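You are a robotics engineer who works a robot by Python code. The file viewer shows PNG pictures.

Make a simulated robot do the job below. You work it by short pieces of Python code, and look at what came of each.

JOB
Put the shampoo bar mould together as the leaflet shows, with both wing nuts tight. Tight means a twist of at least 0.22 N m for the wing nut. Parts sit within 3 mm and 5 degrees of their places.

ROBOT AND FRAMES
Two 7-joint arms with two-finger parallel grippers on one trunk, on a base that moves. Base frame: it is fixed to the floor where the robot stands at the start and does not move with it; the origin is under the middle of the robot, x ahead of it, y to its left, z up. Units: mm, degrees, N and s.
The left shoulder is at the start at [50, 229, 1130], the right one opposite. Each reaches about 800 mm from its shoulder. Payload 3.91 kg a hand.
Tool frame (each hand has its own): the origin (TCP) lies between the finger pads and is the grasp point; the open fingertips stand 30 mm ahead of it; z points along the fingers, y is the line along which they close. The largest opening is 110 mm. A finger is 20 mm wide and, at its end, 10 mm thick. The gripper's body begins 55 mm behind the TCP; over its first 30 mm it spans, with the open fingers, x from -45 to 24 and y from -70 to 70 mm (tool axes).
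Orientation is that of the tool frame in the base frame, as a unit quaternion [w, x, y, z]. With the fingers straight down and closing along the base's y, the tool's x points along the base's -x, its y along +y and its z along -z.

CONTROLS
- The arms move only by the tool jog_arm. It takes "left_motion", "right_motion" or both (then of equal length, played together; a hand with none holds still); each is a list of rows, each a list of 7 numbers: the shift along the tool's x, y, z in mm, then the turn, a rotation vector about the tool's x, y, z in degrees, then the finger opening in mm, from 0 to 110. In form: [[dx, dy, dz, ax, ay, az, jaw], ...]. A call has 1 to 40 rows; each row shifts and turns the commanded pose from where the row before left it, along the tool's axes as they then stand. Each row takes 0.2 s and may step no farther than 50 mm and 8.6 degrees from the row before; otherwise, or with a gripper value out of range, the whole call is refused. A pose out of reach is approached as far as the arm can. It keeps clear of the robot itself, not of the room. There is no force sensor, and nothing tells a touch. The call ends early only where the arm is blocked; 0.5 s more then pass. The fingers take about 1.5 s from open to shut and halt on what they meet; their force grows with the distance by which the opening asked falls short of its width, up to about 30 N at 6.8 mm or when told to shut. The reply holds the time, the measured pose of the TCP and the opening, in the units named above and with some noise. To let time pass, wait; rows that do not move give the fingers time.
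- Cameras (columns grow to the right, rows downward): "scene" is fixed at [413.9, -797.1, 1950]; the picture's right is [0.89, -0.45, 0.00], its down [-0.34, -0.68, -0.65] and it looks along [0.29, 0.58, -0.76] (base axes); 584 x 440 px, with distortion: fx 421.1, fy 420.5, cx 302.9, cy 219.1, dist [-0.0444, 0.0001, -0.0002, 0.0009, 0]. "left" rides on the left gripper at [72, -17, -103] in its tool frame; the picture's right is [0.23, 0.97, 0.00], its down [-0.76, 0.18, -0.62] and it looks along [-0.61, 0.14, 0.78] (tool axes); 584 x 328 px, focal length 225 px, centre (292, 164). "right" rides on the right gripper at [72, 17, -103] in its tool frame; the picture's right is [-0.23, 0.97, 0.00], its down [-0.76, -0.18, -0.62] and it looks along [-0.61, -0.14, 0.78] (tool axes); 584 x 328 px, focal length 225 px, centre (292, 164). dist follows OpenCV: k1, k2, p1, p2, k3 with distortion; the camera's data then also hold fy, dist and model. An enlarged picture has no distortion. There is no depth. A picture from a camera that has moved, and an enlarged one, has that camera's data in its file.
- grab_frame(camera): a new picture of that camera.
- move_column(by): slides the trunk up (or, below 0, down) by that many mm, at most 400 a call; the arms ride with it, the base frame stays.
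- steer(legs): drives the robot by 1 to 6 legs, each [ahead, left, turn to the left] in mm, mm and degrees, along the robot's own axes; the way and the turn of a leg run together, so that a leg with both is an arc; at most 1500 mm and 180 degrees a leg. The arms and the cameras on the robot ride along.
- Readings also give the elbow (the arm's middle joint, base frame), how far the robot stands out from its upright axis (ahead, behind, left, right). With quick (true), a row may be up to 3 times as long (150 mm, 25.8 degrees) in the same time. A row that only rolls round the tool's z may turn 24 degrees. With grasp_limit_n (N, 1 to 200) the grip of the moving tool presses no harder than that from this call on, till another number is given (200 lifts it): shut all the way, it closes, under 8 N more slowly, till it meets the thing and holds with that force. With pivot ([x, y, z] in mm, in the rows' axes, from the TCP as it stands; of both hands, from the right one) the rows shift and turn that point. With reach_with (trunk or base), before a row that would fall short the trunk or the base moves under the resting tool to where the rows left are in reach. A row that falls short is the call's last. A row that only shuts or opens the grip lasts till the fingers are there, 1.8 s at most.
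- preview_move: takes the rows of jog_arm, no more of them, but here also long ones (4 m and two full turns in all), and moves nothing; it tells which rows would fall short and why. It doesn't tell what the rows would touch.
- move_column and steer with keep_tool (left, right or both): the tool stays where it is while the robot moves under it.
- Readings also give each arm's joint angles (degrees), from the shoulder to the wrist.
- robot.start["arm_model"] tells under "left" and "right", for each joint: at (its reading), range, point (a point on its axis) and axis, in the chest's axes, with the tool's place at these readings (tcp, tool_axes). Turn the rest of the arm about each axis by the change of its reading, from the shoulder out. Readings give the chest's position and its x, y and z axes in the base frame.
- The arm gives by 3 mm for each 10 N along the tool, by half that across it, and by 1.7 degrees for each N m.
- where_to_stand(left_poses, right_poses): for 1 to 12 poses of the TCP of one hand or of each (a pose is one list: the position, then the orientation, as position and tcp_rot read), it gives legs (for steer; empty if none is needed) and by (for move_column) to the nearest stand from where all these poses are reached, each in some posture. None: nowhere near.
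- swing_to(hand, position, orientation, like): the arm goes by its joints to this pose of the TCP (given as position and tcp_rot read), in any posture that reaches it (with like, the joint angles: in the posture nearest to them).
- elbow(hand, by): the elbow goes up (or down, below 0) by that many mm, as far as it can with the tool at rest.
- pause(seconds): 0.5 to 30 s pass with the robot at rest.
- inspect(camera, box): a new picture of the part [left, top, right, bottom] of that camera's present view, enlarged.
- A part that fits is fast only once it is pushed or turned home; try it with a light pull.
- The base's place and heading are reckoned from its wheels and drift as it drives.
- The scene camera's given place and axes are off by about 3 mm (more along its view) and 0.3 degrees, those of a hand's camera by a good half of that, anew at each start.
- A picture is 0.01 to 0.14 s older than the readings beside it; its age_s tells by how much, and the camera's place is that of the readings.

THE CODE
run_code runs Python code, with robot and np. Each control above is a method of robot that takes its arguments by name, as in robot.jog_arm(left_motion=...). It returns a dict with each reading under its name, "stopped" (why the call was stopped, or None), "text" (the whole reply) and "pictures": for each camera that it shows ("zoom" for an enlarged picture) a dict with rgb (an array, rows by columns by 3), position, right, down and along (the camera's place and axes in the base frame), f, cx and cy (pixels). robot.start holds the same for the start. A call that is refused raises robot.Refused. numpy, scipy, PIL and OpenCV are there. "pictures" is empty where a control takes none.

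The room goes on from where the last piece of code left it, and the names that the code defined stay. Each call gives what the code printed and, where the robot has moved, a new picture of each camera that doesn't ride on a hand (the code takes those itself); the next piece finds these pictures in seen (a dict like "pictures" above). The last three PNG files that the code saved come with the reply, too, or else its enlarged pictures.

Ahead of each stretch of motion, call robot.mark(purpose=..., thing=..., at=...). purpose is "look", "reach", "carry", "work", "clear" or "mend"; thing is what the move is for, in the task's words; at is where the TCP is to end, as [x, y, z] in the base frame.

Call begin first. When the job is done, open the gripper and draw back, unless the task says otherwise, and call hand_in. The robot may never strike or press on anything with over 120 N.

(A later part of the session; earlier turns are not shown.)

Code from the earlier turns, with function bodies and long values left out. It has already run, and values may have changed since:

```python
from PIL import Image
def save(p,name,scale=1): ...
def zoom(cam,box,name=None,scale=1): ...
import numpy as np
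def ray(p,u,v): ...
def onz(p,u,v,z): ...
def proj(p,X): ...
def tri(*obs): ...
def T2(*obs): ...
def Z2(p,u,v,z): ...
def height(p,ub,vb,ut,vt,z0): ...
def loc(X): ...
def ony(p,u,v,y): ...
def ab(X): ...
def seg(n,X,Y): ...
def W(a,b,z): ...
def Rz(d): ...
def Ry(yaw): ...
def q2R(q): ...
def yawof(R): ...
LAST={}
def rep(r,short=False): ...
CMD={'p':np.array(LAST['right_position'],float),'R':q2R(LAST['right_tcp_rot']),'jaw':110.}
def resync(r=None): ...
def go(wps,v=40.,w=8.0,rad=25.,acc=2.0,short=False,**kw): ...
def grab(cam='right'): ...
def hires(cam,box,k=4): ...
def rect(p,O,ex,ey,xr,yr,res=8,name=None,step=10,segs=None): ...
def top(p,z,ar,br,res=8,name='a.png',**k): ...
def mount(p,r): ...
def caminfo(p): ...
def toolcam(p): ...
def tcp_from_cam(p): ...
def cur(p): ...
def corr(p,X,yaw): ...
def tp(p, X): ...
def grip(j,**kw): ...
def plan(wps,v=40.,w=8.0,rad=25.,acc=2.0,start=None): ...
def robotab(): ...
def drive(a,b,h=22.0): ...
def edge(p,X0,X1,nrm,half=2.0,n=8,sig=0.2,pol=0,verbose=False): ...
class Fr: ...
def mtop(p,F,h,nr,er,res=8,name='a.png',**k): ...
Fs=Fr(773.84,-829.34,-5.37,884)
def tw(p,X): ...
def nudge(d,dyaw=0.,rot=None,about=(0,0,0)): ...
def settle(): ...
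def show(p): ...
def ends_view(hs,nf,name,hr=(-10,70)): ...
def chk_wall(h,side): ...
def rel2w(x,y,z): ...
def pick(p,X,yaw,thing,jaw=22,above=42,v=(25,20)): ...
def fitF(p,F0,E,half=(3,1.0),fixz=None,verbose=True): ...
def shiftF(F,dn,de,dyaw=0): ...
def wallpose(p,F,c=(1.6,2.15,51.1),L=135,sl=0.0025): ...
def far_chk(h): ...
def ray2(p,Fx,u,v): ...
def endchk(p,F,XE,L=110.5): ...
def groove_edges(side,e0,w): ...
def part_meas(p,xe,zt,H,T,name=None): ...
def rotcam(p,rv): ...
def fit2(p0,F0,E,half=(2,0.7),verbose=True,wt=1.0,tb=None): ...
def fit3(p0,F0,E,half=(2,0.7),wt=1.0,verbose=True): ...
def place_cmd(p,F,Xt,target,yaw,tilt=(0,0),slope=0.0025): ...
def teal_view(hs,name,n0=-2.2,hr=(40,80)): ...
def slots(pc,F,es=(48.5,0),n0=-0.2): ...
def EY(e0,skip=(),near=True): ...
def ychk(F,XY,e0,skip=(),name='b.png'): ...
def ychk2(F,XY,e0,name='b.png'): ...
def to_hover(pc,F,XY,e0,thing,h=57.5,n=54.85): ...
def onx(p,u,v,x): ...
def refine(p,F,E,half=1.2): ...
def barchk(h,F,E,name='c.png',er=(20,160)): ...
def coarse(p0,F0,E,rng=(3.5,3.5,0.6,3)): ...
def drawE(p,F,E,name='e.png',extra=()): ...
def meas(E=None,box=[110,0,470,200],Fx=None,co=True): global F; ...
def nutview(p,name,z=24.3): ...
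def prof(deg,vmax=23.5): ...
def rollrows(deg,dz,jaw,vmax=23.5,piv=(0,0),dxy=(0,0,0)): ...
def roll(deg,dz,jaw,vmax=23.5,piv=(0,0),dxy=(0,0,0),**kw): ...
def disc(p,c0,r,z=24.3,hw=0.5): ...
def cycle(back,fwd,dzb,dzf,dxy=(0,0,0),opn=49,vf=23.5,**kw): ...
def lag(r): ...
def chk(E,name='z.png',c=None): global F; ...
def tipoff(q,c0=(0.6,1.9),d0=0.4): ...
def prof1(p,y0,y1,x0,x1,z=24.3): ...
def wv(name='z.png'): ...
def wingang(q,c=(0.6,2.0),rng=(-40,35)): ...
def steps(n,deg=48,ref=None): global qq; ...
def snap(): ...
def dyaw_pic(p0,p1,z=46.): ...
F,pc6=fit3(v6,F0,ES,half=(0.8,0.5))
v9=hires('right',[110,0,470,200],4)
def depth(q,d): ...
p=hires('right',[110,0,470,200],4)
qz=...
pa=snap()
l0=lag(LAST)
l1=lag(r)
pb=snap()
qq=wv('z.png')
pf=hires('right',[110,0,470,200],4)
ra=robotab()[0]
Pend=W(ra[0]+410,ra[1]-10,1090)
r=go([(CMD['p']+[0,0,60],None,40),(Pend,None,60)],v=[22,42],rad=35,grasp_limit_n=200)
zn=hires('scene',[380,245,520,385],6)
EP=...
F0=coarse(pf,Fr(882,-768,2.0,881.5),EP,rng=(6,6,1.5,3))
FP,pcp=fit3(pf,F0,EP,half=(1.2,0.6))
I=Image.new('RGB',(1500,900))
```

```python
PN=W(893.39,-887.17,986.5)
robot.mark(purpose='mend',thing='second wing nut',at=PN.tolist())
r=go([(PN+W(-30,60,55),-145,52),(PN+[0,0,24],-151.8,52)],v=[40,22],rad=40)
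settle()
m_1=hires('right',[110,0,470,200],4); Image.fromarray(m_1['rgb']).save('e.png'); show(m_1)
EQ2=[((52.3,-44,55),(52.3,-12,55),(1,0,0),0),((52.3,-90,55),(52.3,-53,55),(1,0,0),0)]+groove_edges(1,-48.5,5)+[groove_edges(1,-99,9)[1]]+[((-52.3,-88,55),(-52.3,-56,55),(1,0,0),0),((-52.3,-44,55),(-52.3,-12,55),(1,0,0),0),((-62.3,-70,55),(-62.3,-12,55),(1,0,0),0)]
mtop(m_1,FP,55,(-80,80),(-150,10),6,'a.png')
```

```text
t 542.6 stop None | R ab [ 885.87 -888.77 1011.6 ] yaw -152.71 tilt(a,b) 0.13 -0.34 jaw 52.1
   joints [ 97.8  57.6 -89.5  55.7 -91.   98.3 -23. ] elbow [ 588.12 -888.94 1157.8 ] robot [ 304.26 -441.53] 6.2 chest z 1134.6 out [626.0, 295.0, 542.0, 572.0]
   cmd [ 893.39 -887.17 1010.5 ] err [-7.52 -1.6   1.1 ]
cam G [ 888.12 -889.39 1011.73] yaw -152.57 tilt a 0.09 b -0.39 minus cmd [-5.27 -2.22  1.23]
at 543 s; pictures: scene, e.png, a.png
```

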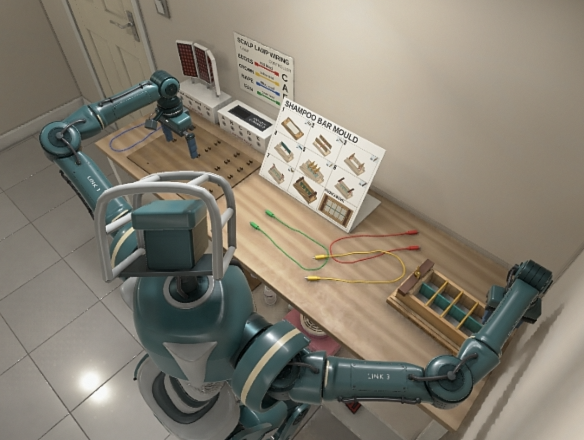

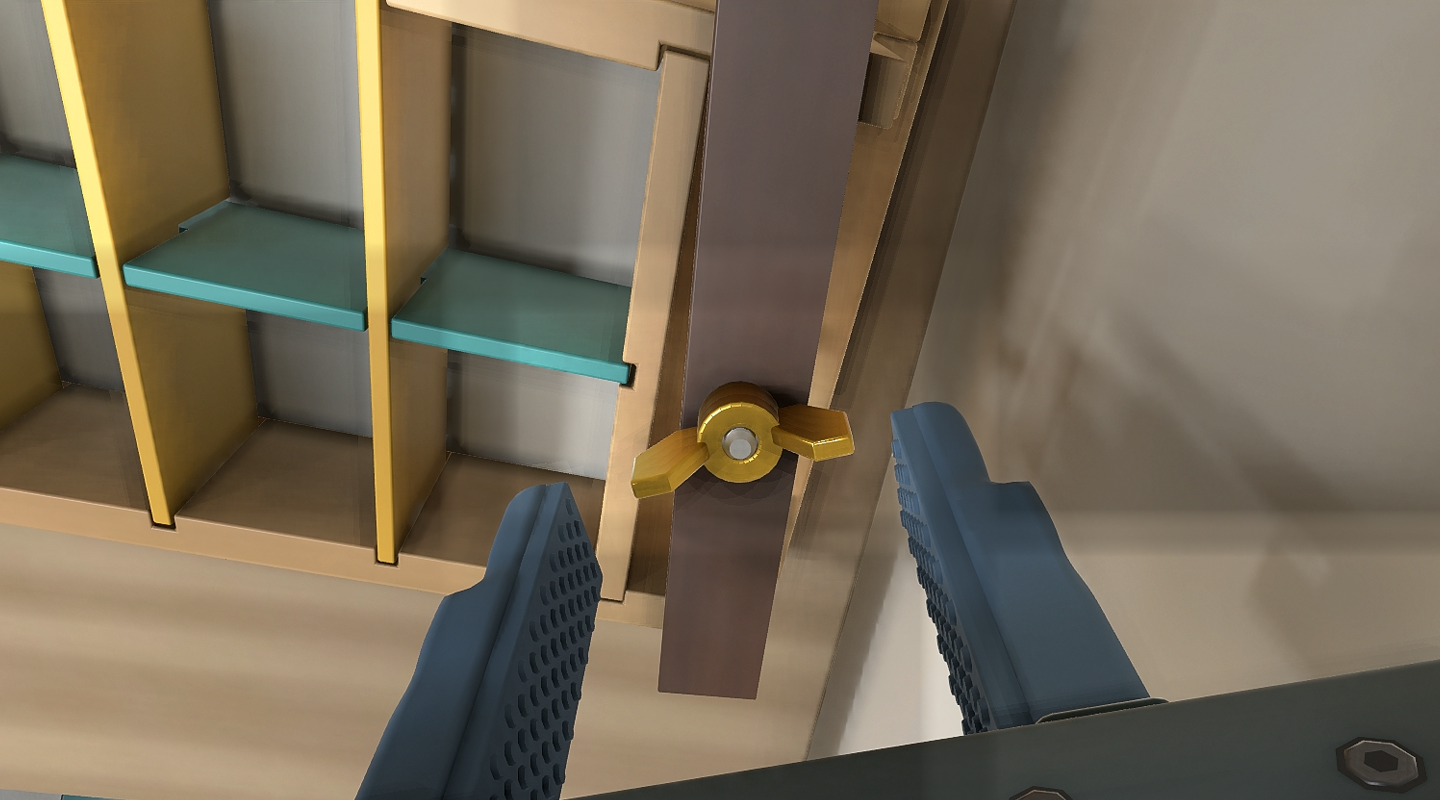

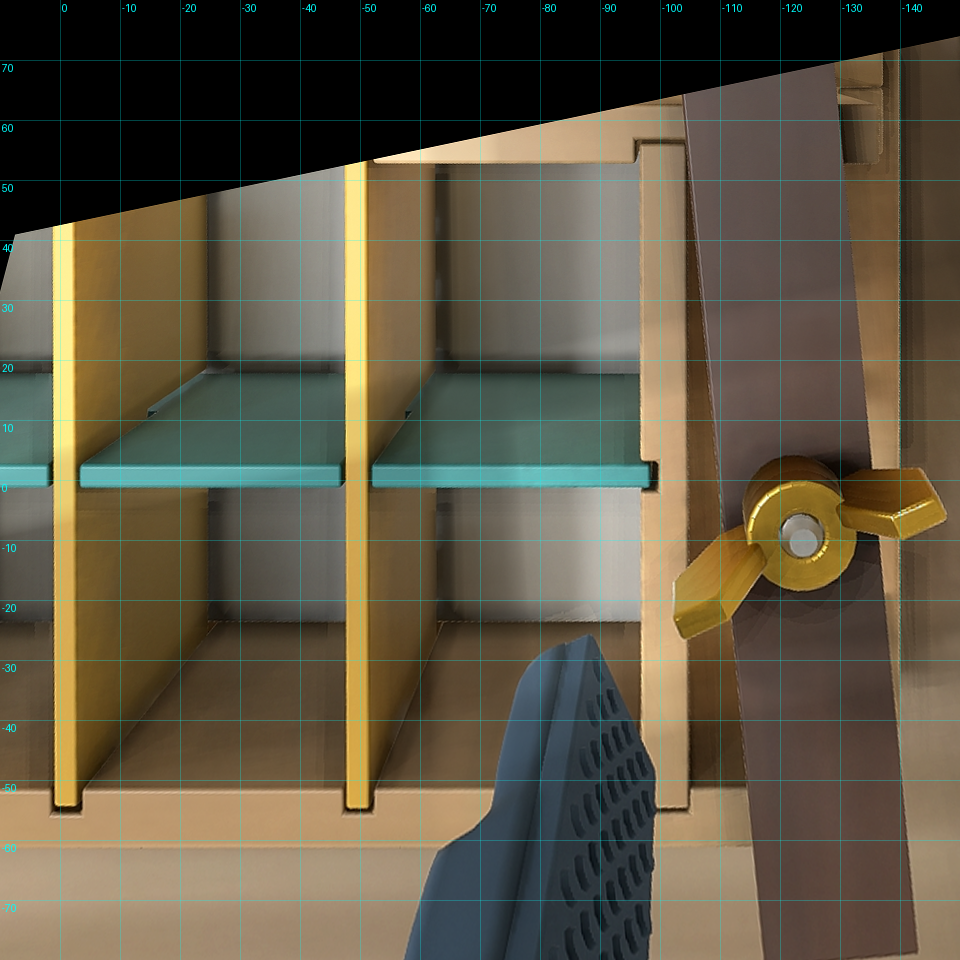

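```python
EQ2=[((52.3,-90,55),(52.3,-56,55),(1,0,0),0)]+groove_edges(-1,-48.5,5)+groove_edges(-1,0,5)+[groove_edges(1,-99,9)[1]]+[((-52.3,-68,55),(-52.3,-55,55),(1,0,0),0),((-52.3,-44,55),(-52.3,-8,55),(1,0,0),0),((-62.2,-55,55),(-62.2,-4,55),(1,0,0),0)]
F,pc=fit3(m_1,shiftF(FP,1.0,-1.0,0),EQ2,half=(1.2,0.6))
X=onz(pc,741.3,445.5,F.z+78.4); print('stud',F.loc(X),'G',F.loc(cur(pc)[0]),'relyaw',yawof(cur(pc)[1])-F.yaw)
mtop(pc,F,86.5,(-20,20),(-145,-95),20,'a.png',step=5)
mtop(pc,F,78.4,(-10,10),(-129,-109),30,'z.png',step=5)
```

```text
Fr(881.57,-771.21,2.421,881.12) tilt [ 0.03 -0.44] res rms 0.10 worst [(2, -0.39), (2, -0.39), (3, 0.3)]
stud [   0.49 -119.79   78.4 ] G [   0.83 -118.64  131.17] relyaw -154.99888309925686
at 543 s; pictures: a.png, z.png
```

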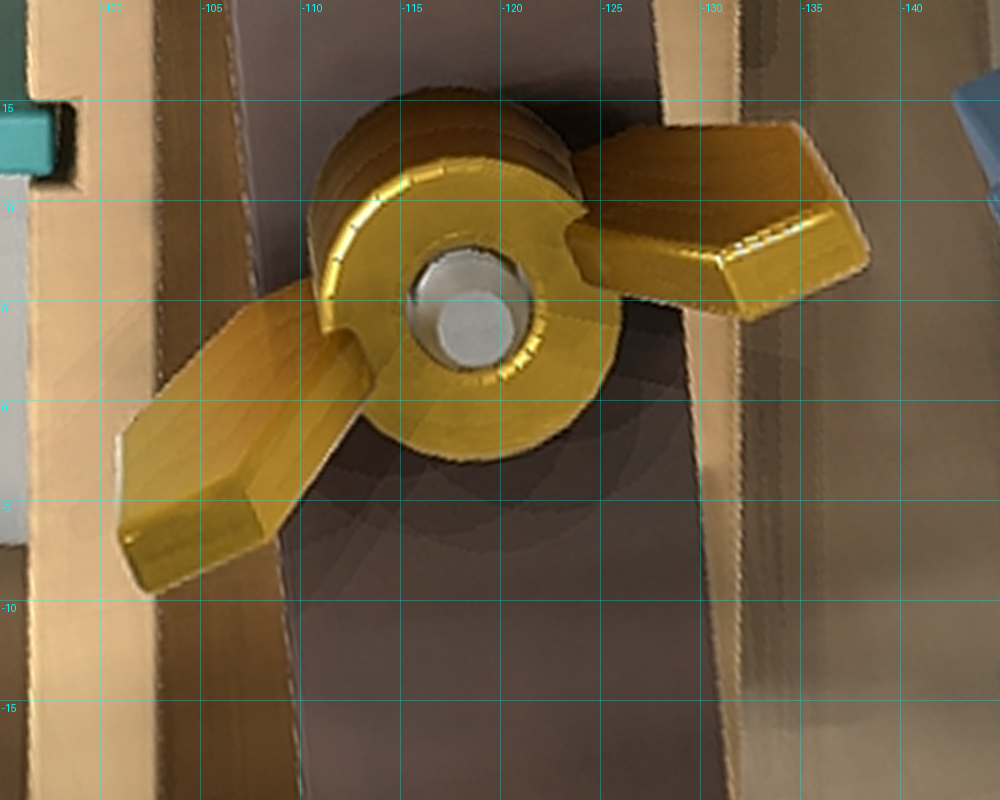

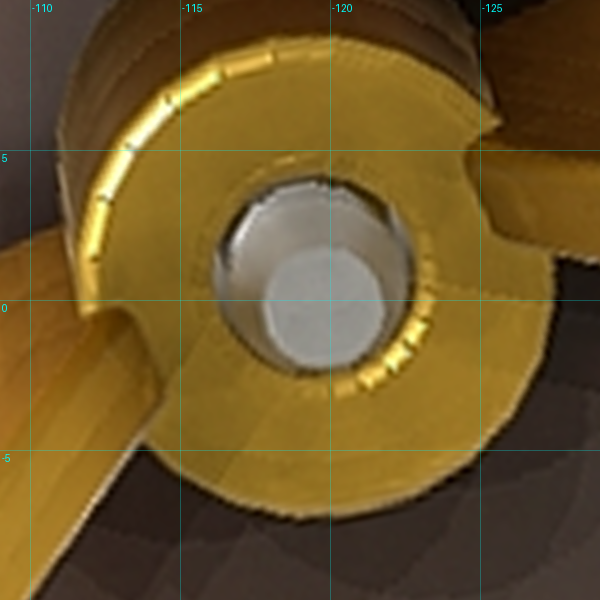

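```python
P,R=nudge(-1.0*F.n-1.26*F.e+np.array([0,0,-25.5]),-0.7)
r=go([(P,R,47)],v=9,short=True)
settle()
def tipview(name='z.png'):
    q=hires('right',[215,60,370,190],6)
    rect(toolcam(q),np.array([0,0,27.3]),np.array([0,1.,0]),np.array([1.,0,0]),(-36,40),(-18,22),14,name,step=5); return q
m_2=tipview(); print(disc(m_2,(0.7,2.0),1.97,z=27.3,hw=1.0))
m_3=hires('right',[110,0,470,200],4)
F0=coarse(m_3,F,EQ2[1:3]+EQ2[5:6]+EQ2[7:],rng=(2.5,2.5,0.4,2))
F3,pc3=fit3(m_3,F0,[((52.3,-90,55),(52.3,-68,55),(1,0,0),0)]+EQ2[1:6]+[((-52.3,-44,55),(-52.3,-8,55),(1,0,0),0),((-62.2,-44,55),(-62.2,-4,55),(1,0,0),0)],half=(1.2,0.6)); print('G',F3.loc(cur(pc3)[0]),'relyaw',yawof(cur(pc3)[1])-F3.yaw)
Image.fromarray(m_3['rgb']).save('e.png')
```

```text
t 544.4 stop None | R ab [ 886.1  -890.05  987.5 ] yaw -152.97 tilt(a,b) 0.13 -0.45 jaw 46.8
   cmd [ 892.44 -888.47  985.  ] err [-6.34 -1.58  2.5 ]
[1.32 1.94 2.45]
Fr(881.73,-770.52,2.340,882.39) tilt [ 0.02 -0.46] res rms 0.11 worst [(2, -0.63), (2, -0.48), (7, 0.12)]
G [  -0.34 -120.44  105.63] relyaw -155.355268639743
at 545 s; pictures: scene, z.png, e.png
```

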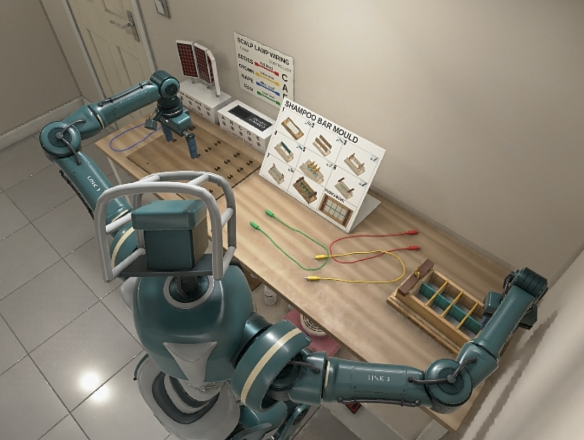

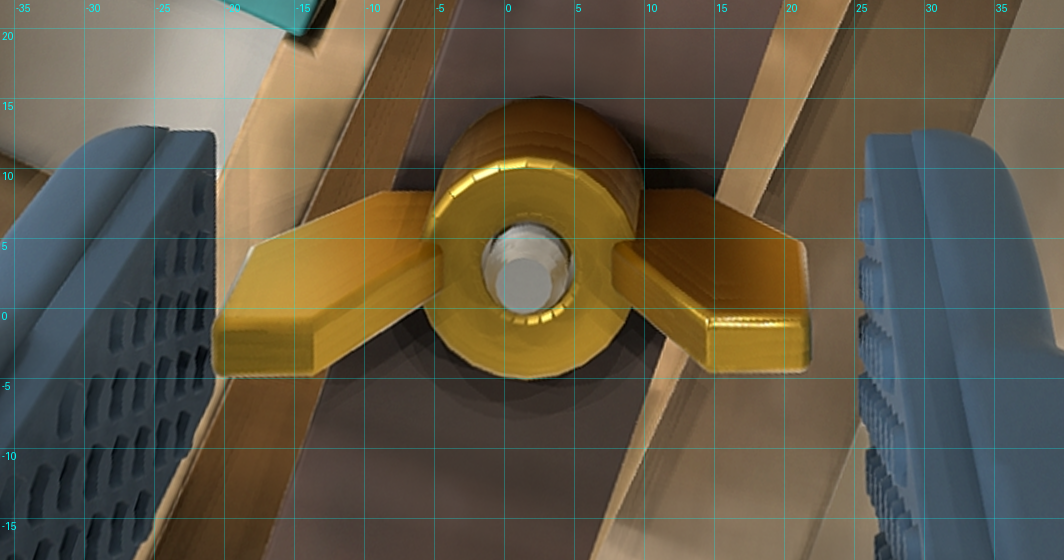

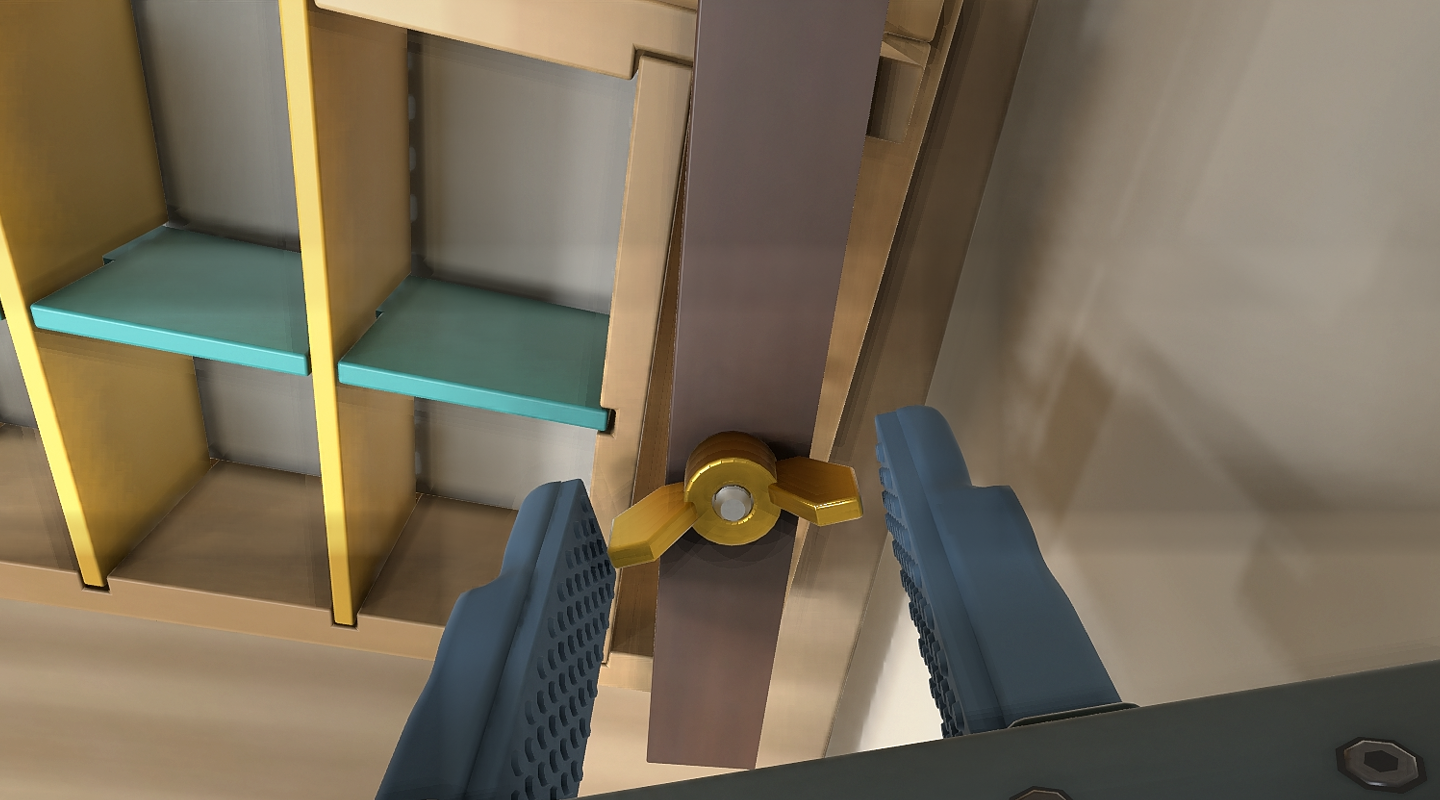

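```python
P,R=nudge(-0.5*CMD['R'][:,1])
r=robot.jog_arm(right_motion=[[0,-0.5,0,0,0,0,42.],[0,0,0,0,0,0,0.]]); CMD.update(p=P,jaw=0.); rep(r,True)
r=roll(-145,-0.4,0,vmax=11,piv=(0.8,0))
settle()
m_4=tipview()
m_5=hires('right',[110,0,470,200],4); Image.fromarray(m_5['rgb']).save('e.png')
mtop(m_5,F3,55,(-90,70),(-170,-10),6,'a.png')
```

```text
t 546.2 stop None | R ab [ 885.79 -890.03  987.6 ] yaw -153.07 tilt(a,b) 0.13 -0.45 jaw 38.8
t 549.6 stop None | R ab [ 888.97 -888.83  987.  ] yaw -7.99 tilt(a,b) 0.63 -0.29 jaw 38.8
   j [95.5, 58.2, -90.2, 56.6, -90.5, 94.8, -167.3] lag yaw -0.49 err [-4.75 -1.07  1.6 ]
at 550 s; pictures: scene, z.png, e.png, a.png
```

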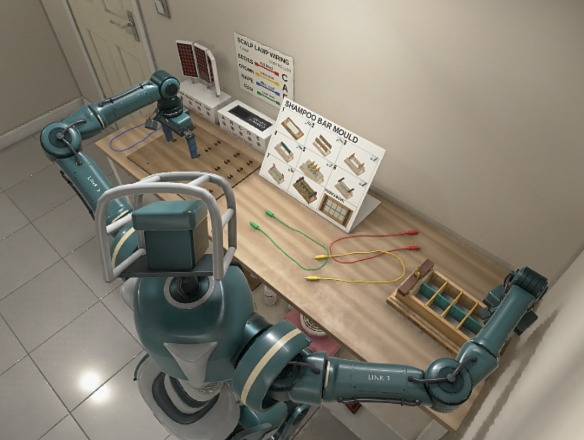

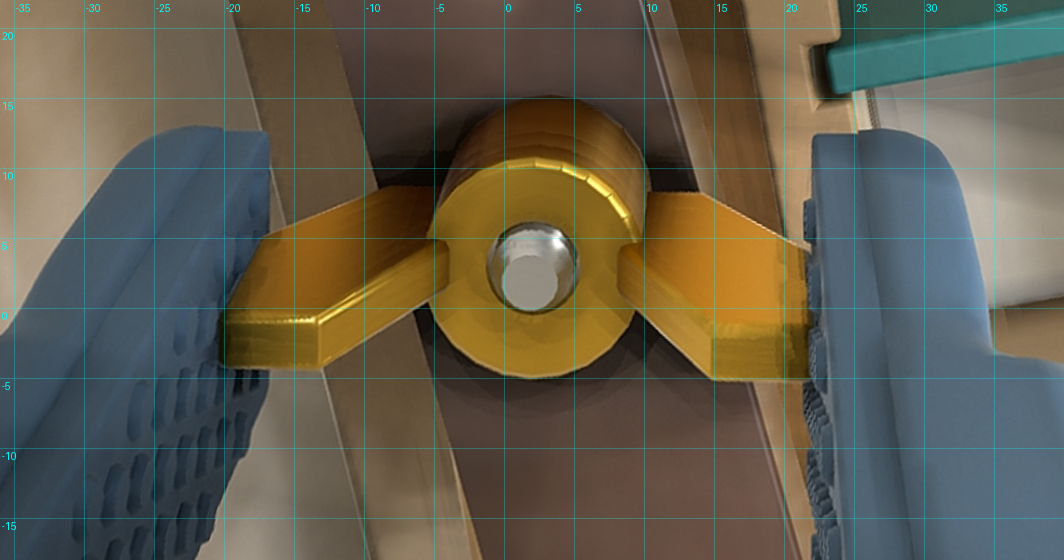

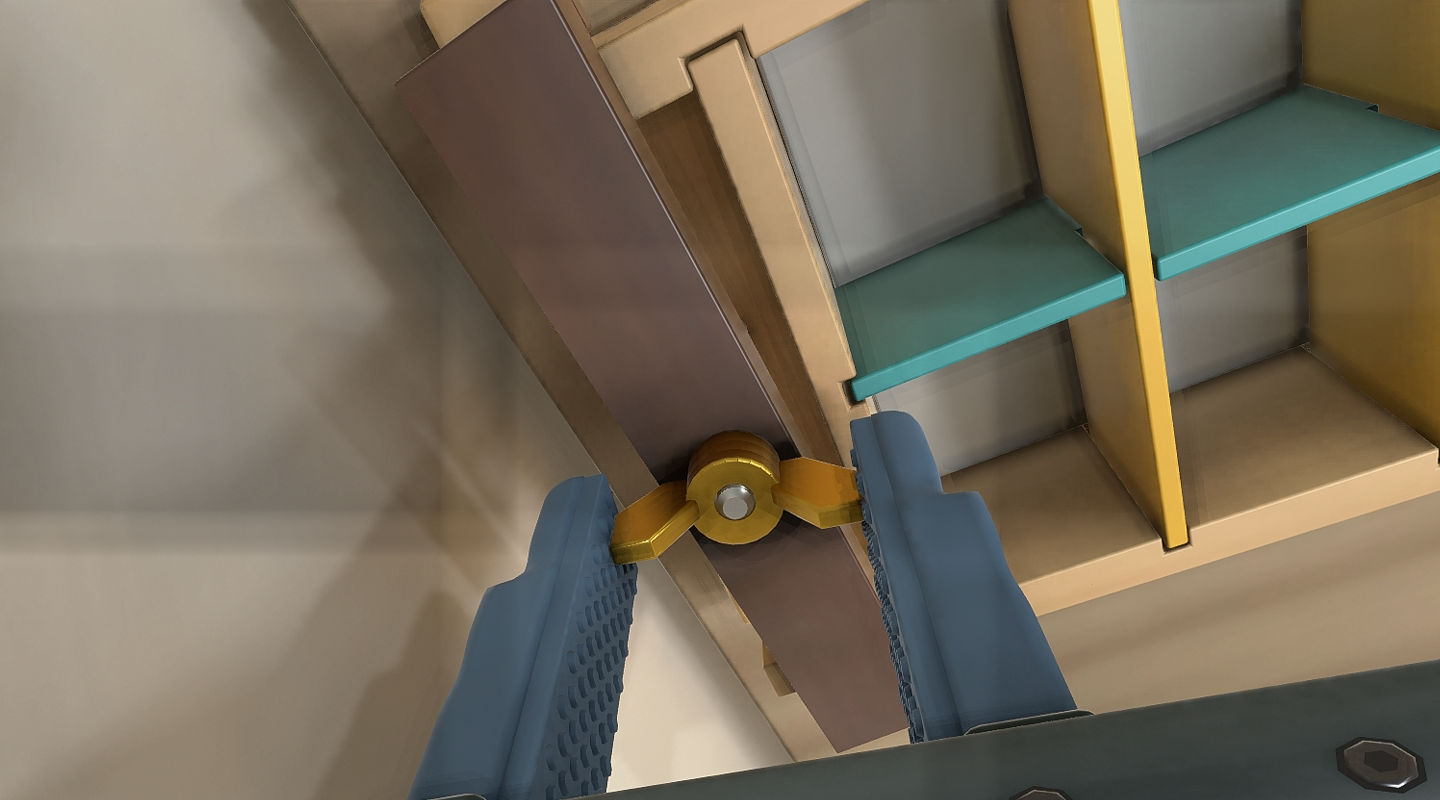

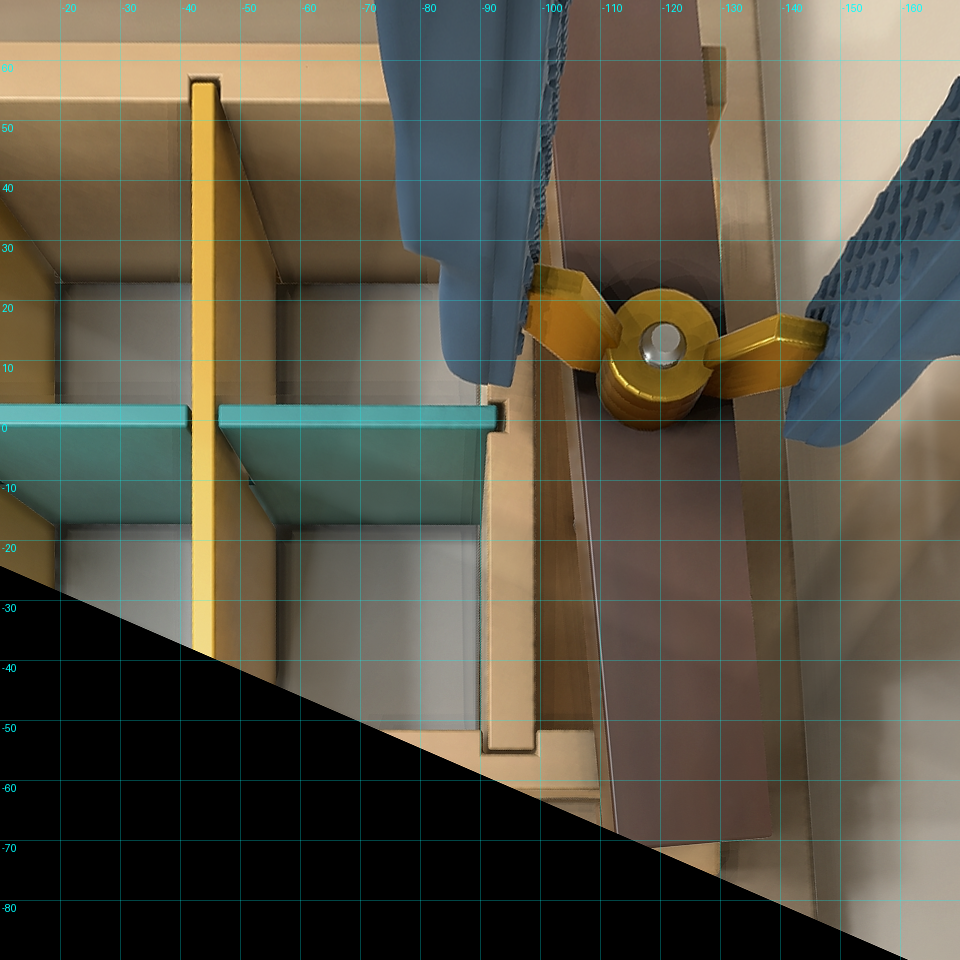

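```python
F0=shiftF(F3,1.0,3.6,0.0)
ER3=[((52.3,-72,55),(52.3,-54,55),(1,0,0),0),((52.3,-43,55),(52.3,-16,55),(1,0,0),0),((62.1,-70,55),(62.1,-20,55),(1,0,0),0),((-52.3,-107,55),(-52.3,-104.5,55),(1,0,0),0),((-52.3,-93,55),(-52.3,-84,55),(1,0,0),0)]+groove_edges(1,-48.5,5)+groove_edges(-1,-99,9)+[((1.9,-88,54.7),(1.9,-54,54.7),(1,0,0),0)]
F,pc=fit3(m_5,F0,ER3,half=(1.2,0.6)); G=F.loc(cur(pc)[0]); print('G',G,'relyaw',yawof(cur(pc)[1])-F.yaw)
Xs=onz(pc,735.3,505.5,F.z+78.4); print('stud',F.loc(Xs))
PH=CMD['p'].copy(); RH=CMD['R'].copy()
PB=PH-31*F.n+np.array([0,0,92.5-G[2]])
robot.mark(purpose='mend',thing='second clamp bar',at=PB.tolist())
grip(48)
r=go([(PH+16*RH[:,0],None,48),(PB+[0,0,9],None,48),(PB,None,48)],v=[7,7,4],rad=5)
settle()
m_6=hires('right',[110,0,470,200],4); Image.fromarray(m_6['rgb']).save('e.png')
mtop(m_6,F,66.5,(-90,30),(-170,-60),8,'a.png')
```

```text
Fr(881.02,-766.73,2.345,882.26) tilt [0.22 0.35] res rms 0.05 worst [(4, -0.18), (9, 0.09), (3, 0.16)]
G [   1.7  -119.36  105.8 ] relyaw -10.3154797300974
stud [   0.24 -119.66   78.4 ]
t 550.6 stop None | R ab [ 887.03 -889.35  987.2 ] yaw -8.22 tilt(a,b) 0.37 -0.81 jaw 47.9
t 552.6 stop None | R ab [ 855.35 -890.89  973.9 ] yaw -8.56 tilt(a,b) 0.29 -0.67 jaw 47.9
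   joints [  94.2   65.5  -90.1   68.4  -90.5   93.9 -162.3] elbow [ 558.46 -917.51 1143.2 ] robot [ 304.26 -441.53] 6.2 chest z 1131.8 out [544.0, 295.0, 542.0, 569.0]
   cmd [ 862.74 -889.03  972.1 ] err [-7.39 -1.86  1.8 ]
at 553 s; pictures: scene, e.png, a.png
```

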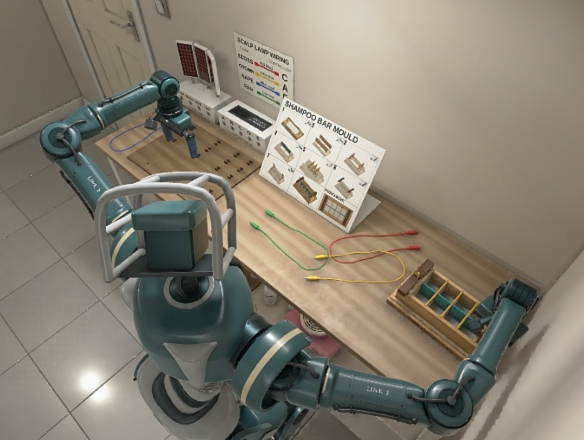

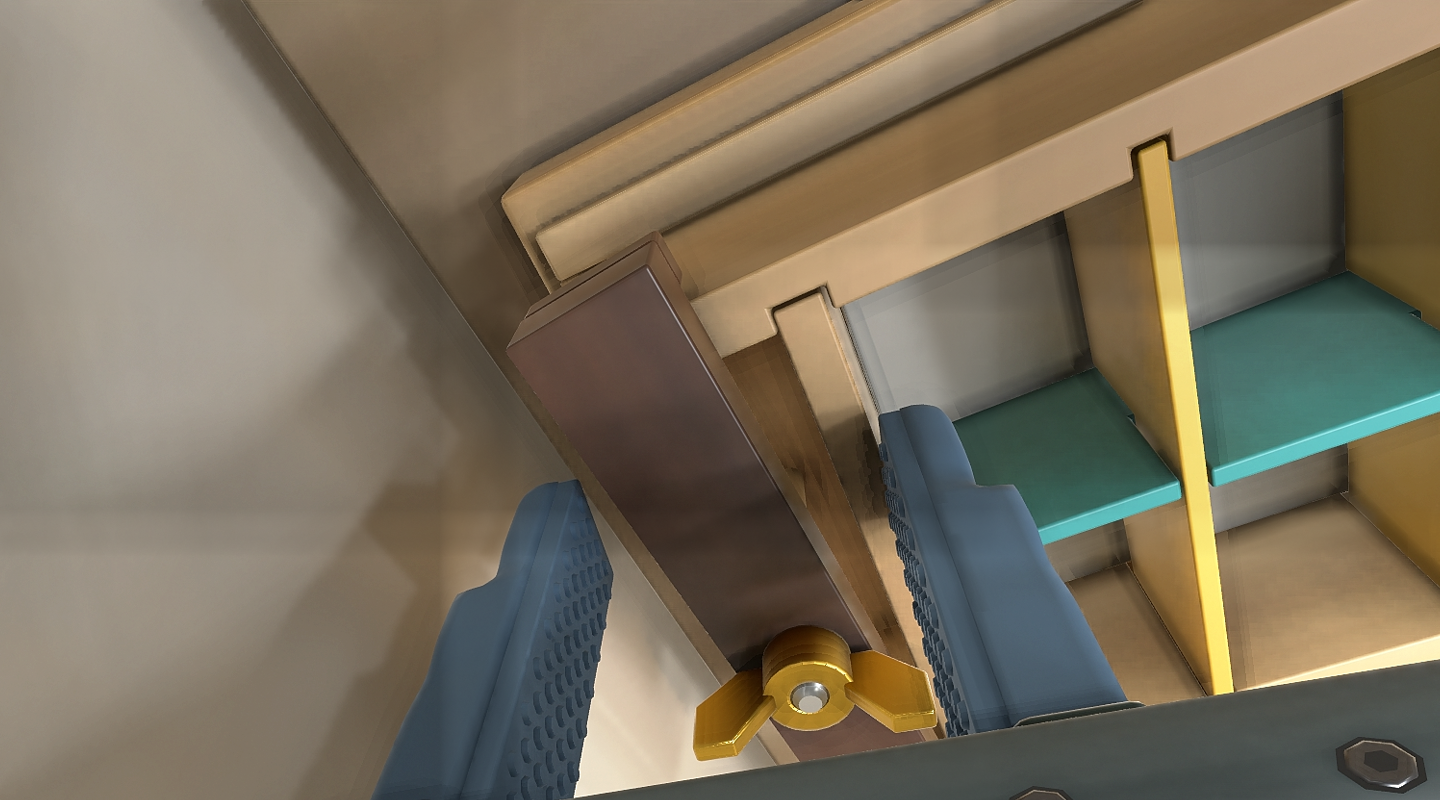

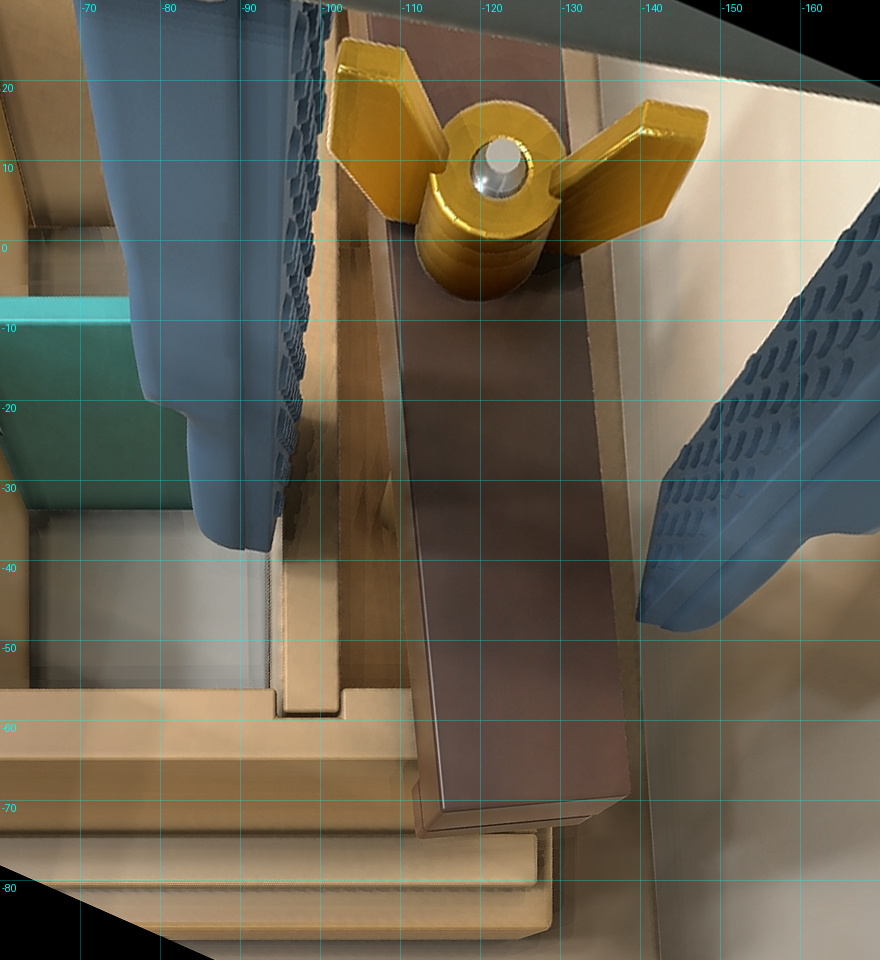

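```python
EB=[((-52.3,-90,55),(-52.3,-56,55),(1,0,0),0),((-52.3,-44,55),(-52.3,-22,55),(1,0,0),0),((-62.1,-104,55),(-62.1,-34,55),(1,0,0),0)]+groove_edges(-1,-48.5,5)+groove_edges(-1,-99,9)+[((1.9,-44,54.7),(1.9,-14,54.7),(1,0,0),0),((1.9,-70,54.7),(1.9,-54,54.7),(1,0,0),0)]
F0=coarse(m_6,F,EB,rng=(2.5,2.5,0.5,2)); F,pc=fit3(m_6,F0,EB,half=(1.2,0.6)); drawE(pc,F,EB)
print('G',F.loc(cur(pc)[0]),'relyaw',yawof(cur(pc)[1])-F.yaw,'jaw middle at the tips',F.loc(tw(pc,(0.7,2.0,28.5))))
print('stud',F.loc(onz(pc,811.5,704,F.z+78.4)))
def barang(pc,F,n0=-66,n1=-20,e0=-131.5,slope=0.0):
    X0=(n0,e0+slope*n0,66.5);X1=(n1,e0+slope*n1,66.5)
    o=edge(pc,F(*X0),F(*X1),F.e,half=1.5,n=8); ea,eb=X0[1]+o[0],X1[1]+o[1]
    return np.degrees(np.arctan((eb-ea)/(n1-n0))),ea,eb,o[2]
print(barang(pc,F,slope=0.098))
```

```text
Fr(880.70,-767.47,2.419,879.89) tilt [0.24 0.38] res rms 0.10 worst [(3, 0.35), (4, -0.34), (3, 0.31)]
G [ -31.12 -118.84   92.7 ] relyaw -10.742263286148605 jaw middle at the tips [ -31.29 -119.6    64.21]
stud [   1.01 -119.69   78.4 ]
(np.float64(5.5313084829835875), np.float64(-139.05133333333333), np.float64(-134.59666666666666), np.float64(0.021602468994692887))
at 553 s; pictures: e.png
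```

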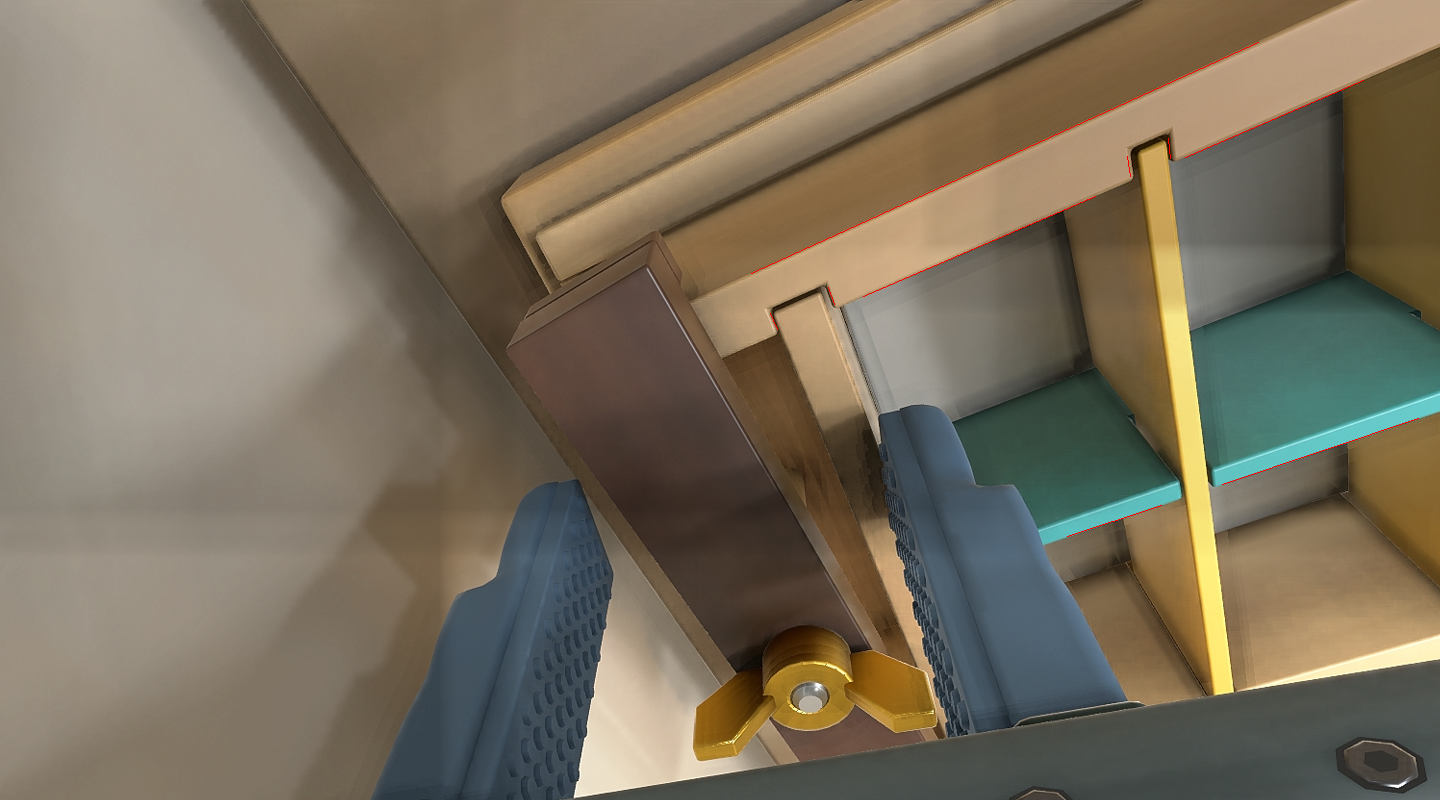

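```python
r=robot.jog_arm(right_motion=[[0,0,0,0,0,0,j] for j in (38.,34.,31.0,28.0)],grasp_limit_n=12); CMD['jaw']=28.0; rep(r,True)
settle()
m_7=hires('right',[110,0,470,200],4)
F0=coarse(m_7,F,EB[:7],rng=(2.5,2.5,0.8,2)); F7,pc=fit3(m_7,F0,EB[:8],half=(1.2,0.6)); drawE(pc,F7,EB)
print(barang(pc,F7,n0=-68,n1=-48,e0=-132))
mtop(pc,F7,66.5,(-90,30),(-170,-60),8,'a.png')
```

```text
t 554.9 stop None | R ab [ 856.04 -888.91  973.2 ] yaw -8.44 tilt(a,b) 0.29 -0.67 jaw 28.2
Fr(880.74,-768.57,2.256,880.63) tilt [0.25 0.38] res rms 0.10 worst [(3, 0.34), (4, -0.34), (3, 0.31)]
(np.float64(0.7529868913725846), np.float64(-131.72214285714284), np.float64(-131.4592857142857), np.float64(0.042666241494480256))
at 555 s; pictures: scene, e.png, a.png
```

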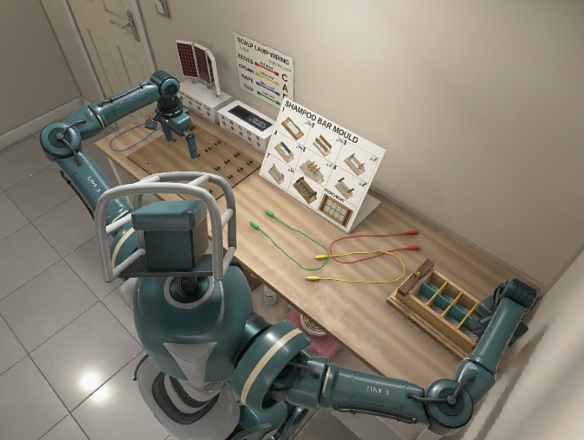

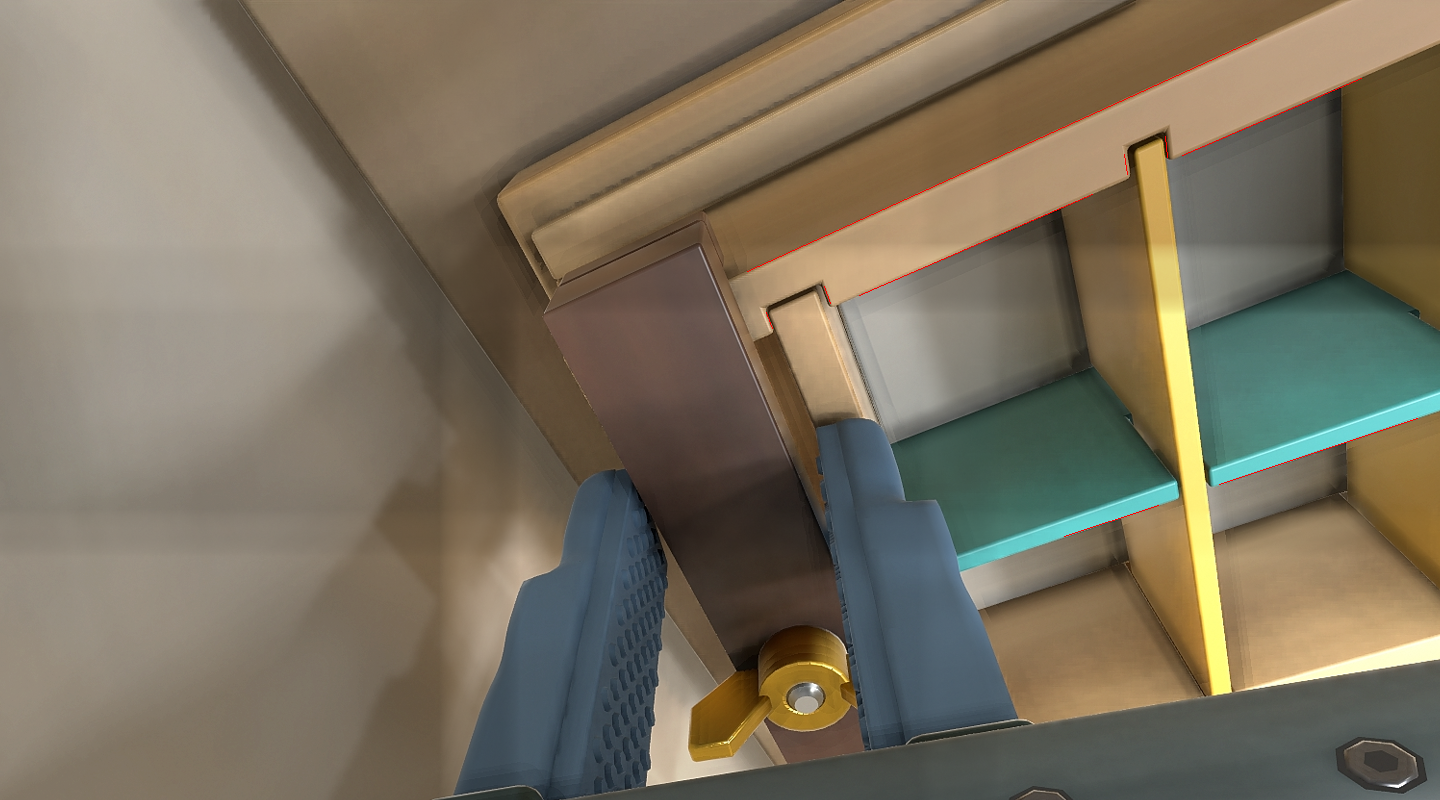

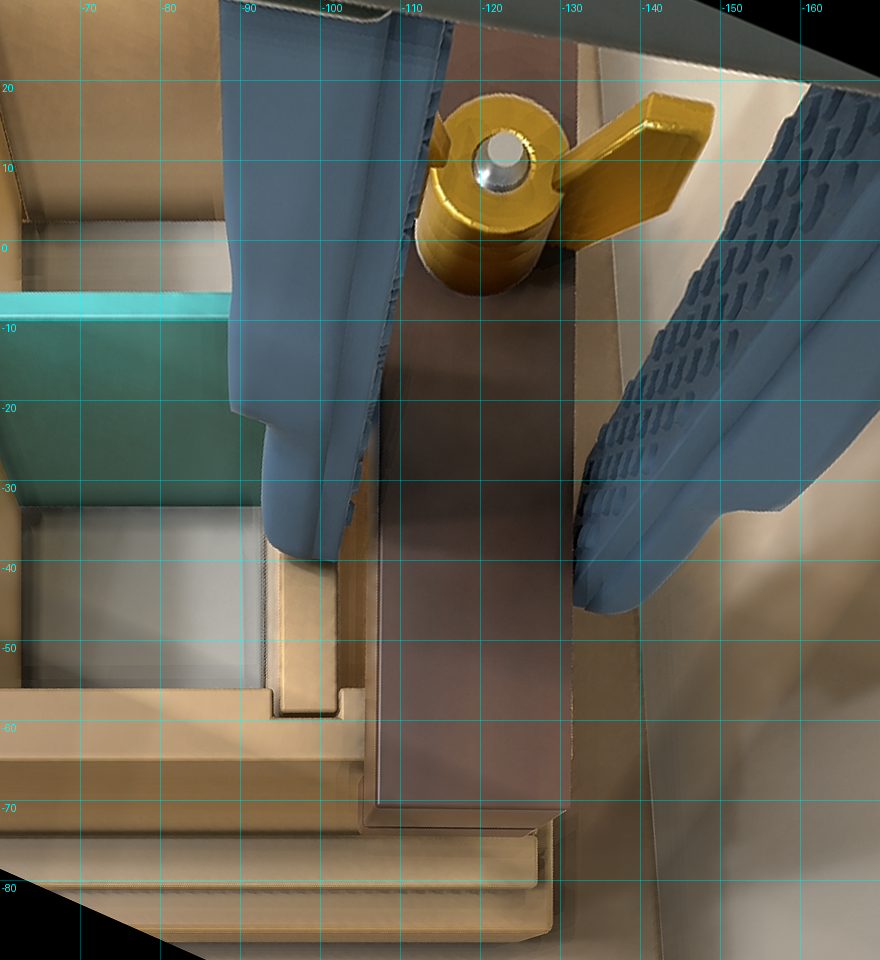

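```python
F=F7
robot.mark(purpose='mend',thing='second wing nut',at=PH.tolist())
r=go([(PB+[0,0,2],None,48),(PB+[0,0,11],None,48),(PH+17*RH[:,0],None,48),(PH,None,48)],v=[4,6,7,7],rad=5,grasp_limit_n=200)
settle()
m_8=tipview()
m_9=hires('right',[110,0,470,200],4)
ER4=[((52.3,-66,55),(52.3,-54,55),(1,0,0),0)]+ER3[1:2]+[((62.1,-62,55),(62.1,-20,55),(1,0,0),0)]+ER3[4:9]+[((1.9,-80,54.7),(1.9,-54,54.7),(1,0,0),0)]
F0=coarse(m_9,F,ER4,rng=(2.5,2.5,0.5,2)); F,pc=fit3(m_9,F0,ER4,half=(1.2,0.6)); drawE(pc,F,ER4)
print('G',F.loc(cur(pc)[0]),'relyaw',yawof(cur(pc)[1])-F.yaw, barang(pc,F,n0=-66,n1=-20,e0=-131.7))
```

```text
t 558.2 stop None | R ab [ 886.56 -887.86  987.6 ] yaw -8.44 tilt(a,b) 0.29 -0.67 jaw 48.0
   joints [  95.1   58.3  -89.5   56.8  -91.2   95.4 -166.8] elbow [ 584.95 -891.98 1149.2 ] robot [ 304.26 -441.53] 6.2 chest z 1131.8 out [575.0, 295.0, 542.0, 572.0]
   cmd [ 893.72 -887.76  985.4 ] err [-7.16 -0.1   2.2 ]
Fr(880.42,-768.79,2.225,881.42) tilt [0.2  0.27] res rms 0.11 worst [(8, 0.21), (4, -0.32), (8, 0.16)]
G [   0.01 -119.55  105.83] relyaw -10.672835992473177 (np.float64(-0.6690134788240142), np.float64(-131.25642857142856), np.float64(-131.79357142857143), np.float64(0.022519832529192086))
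at 559 s; pictures: scene, z.png, e.png
```

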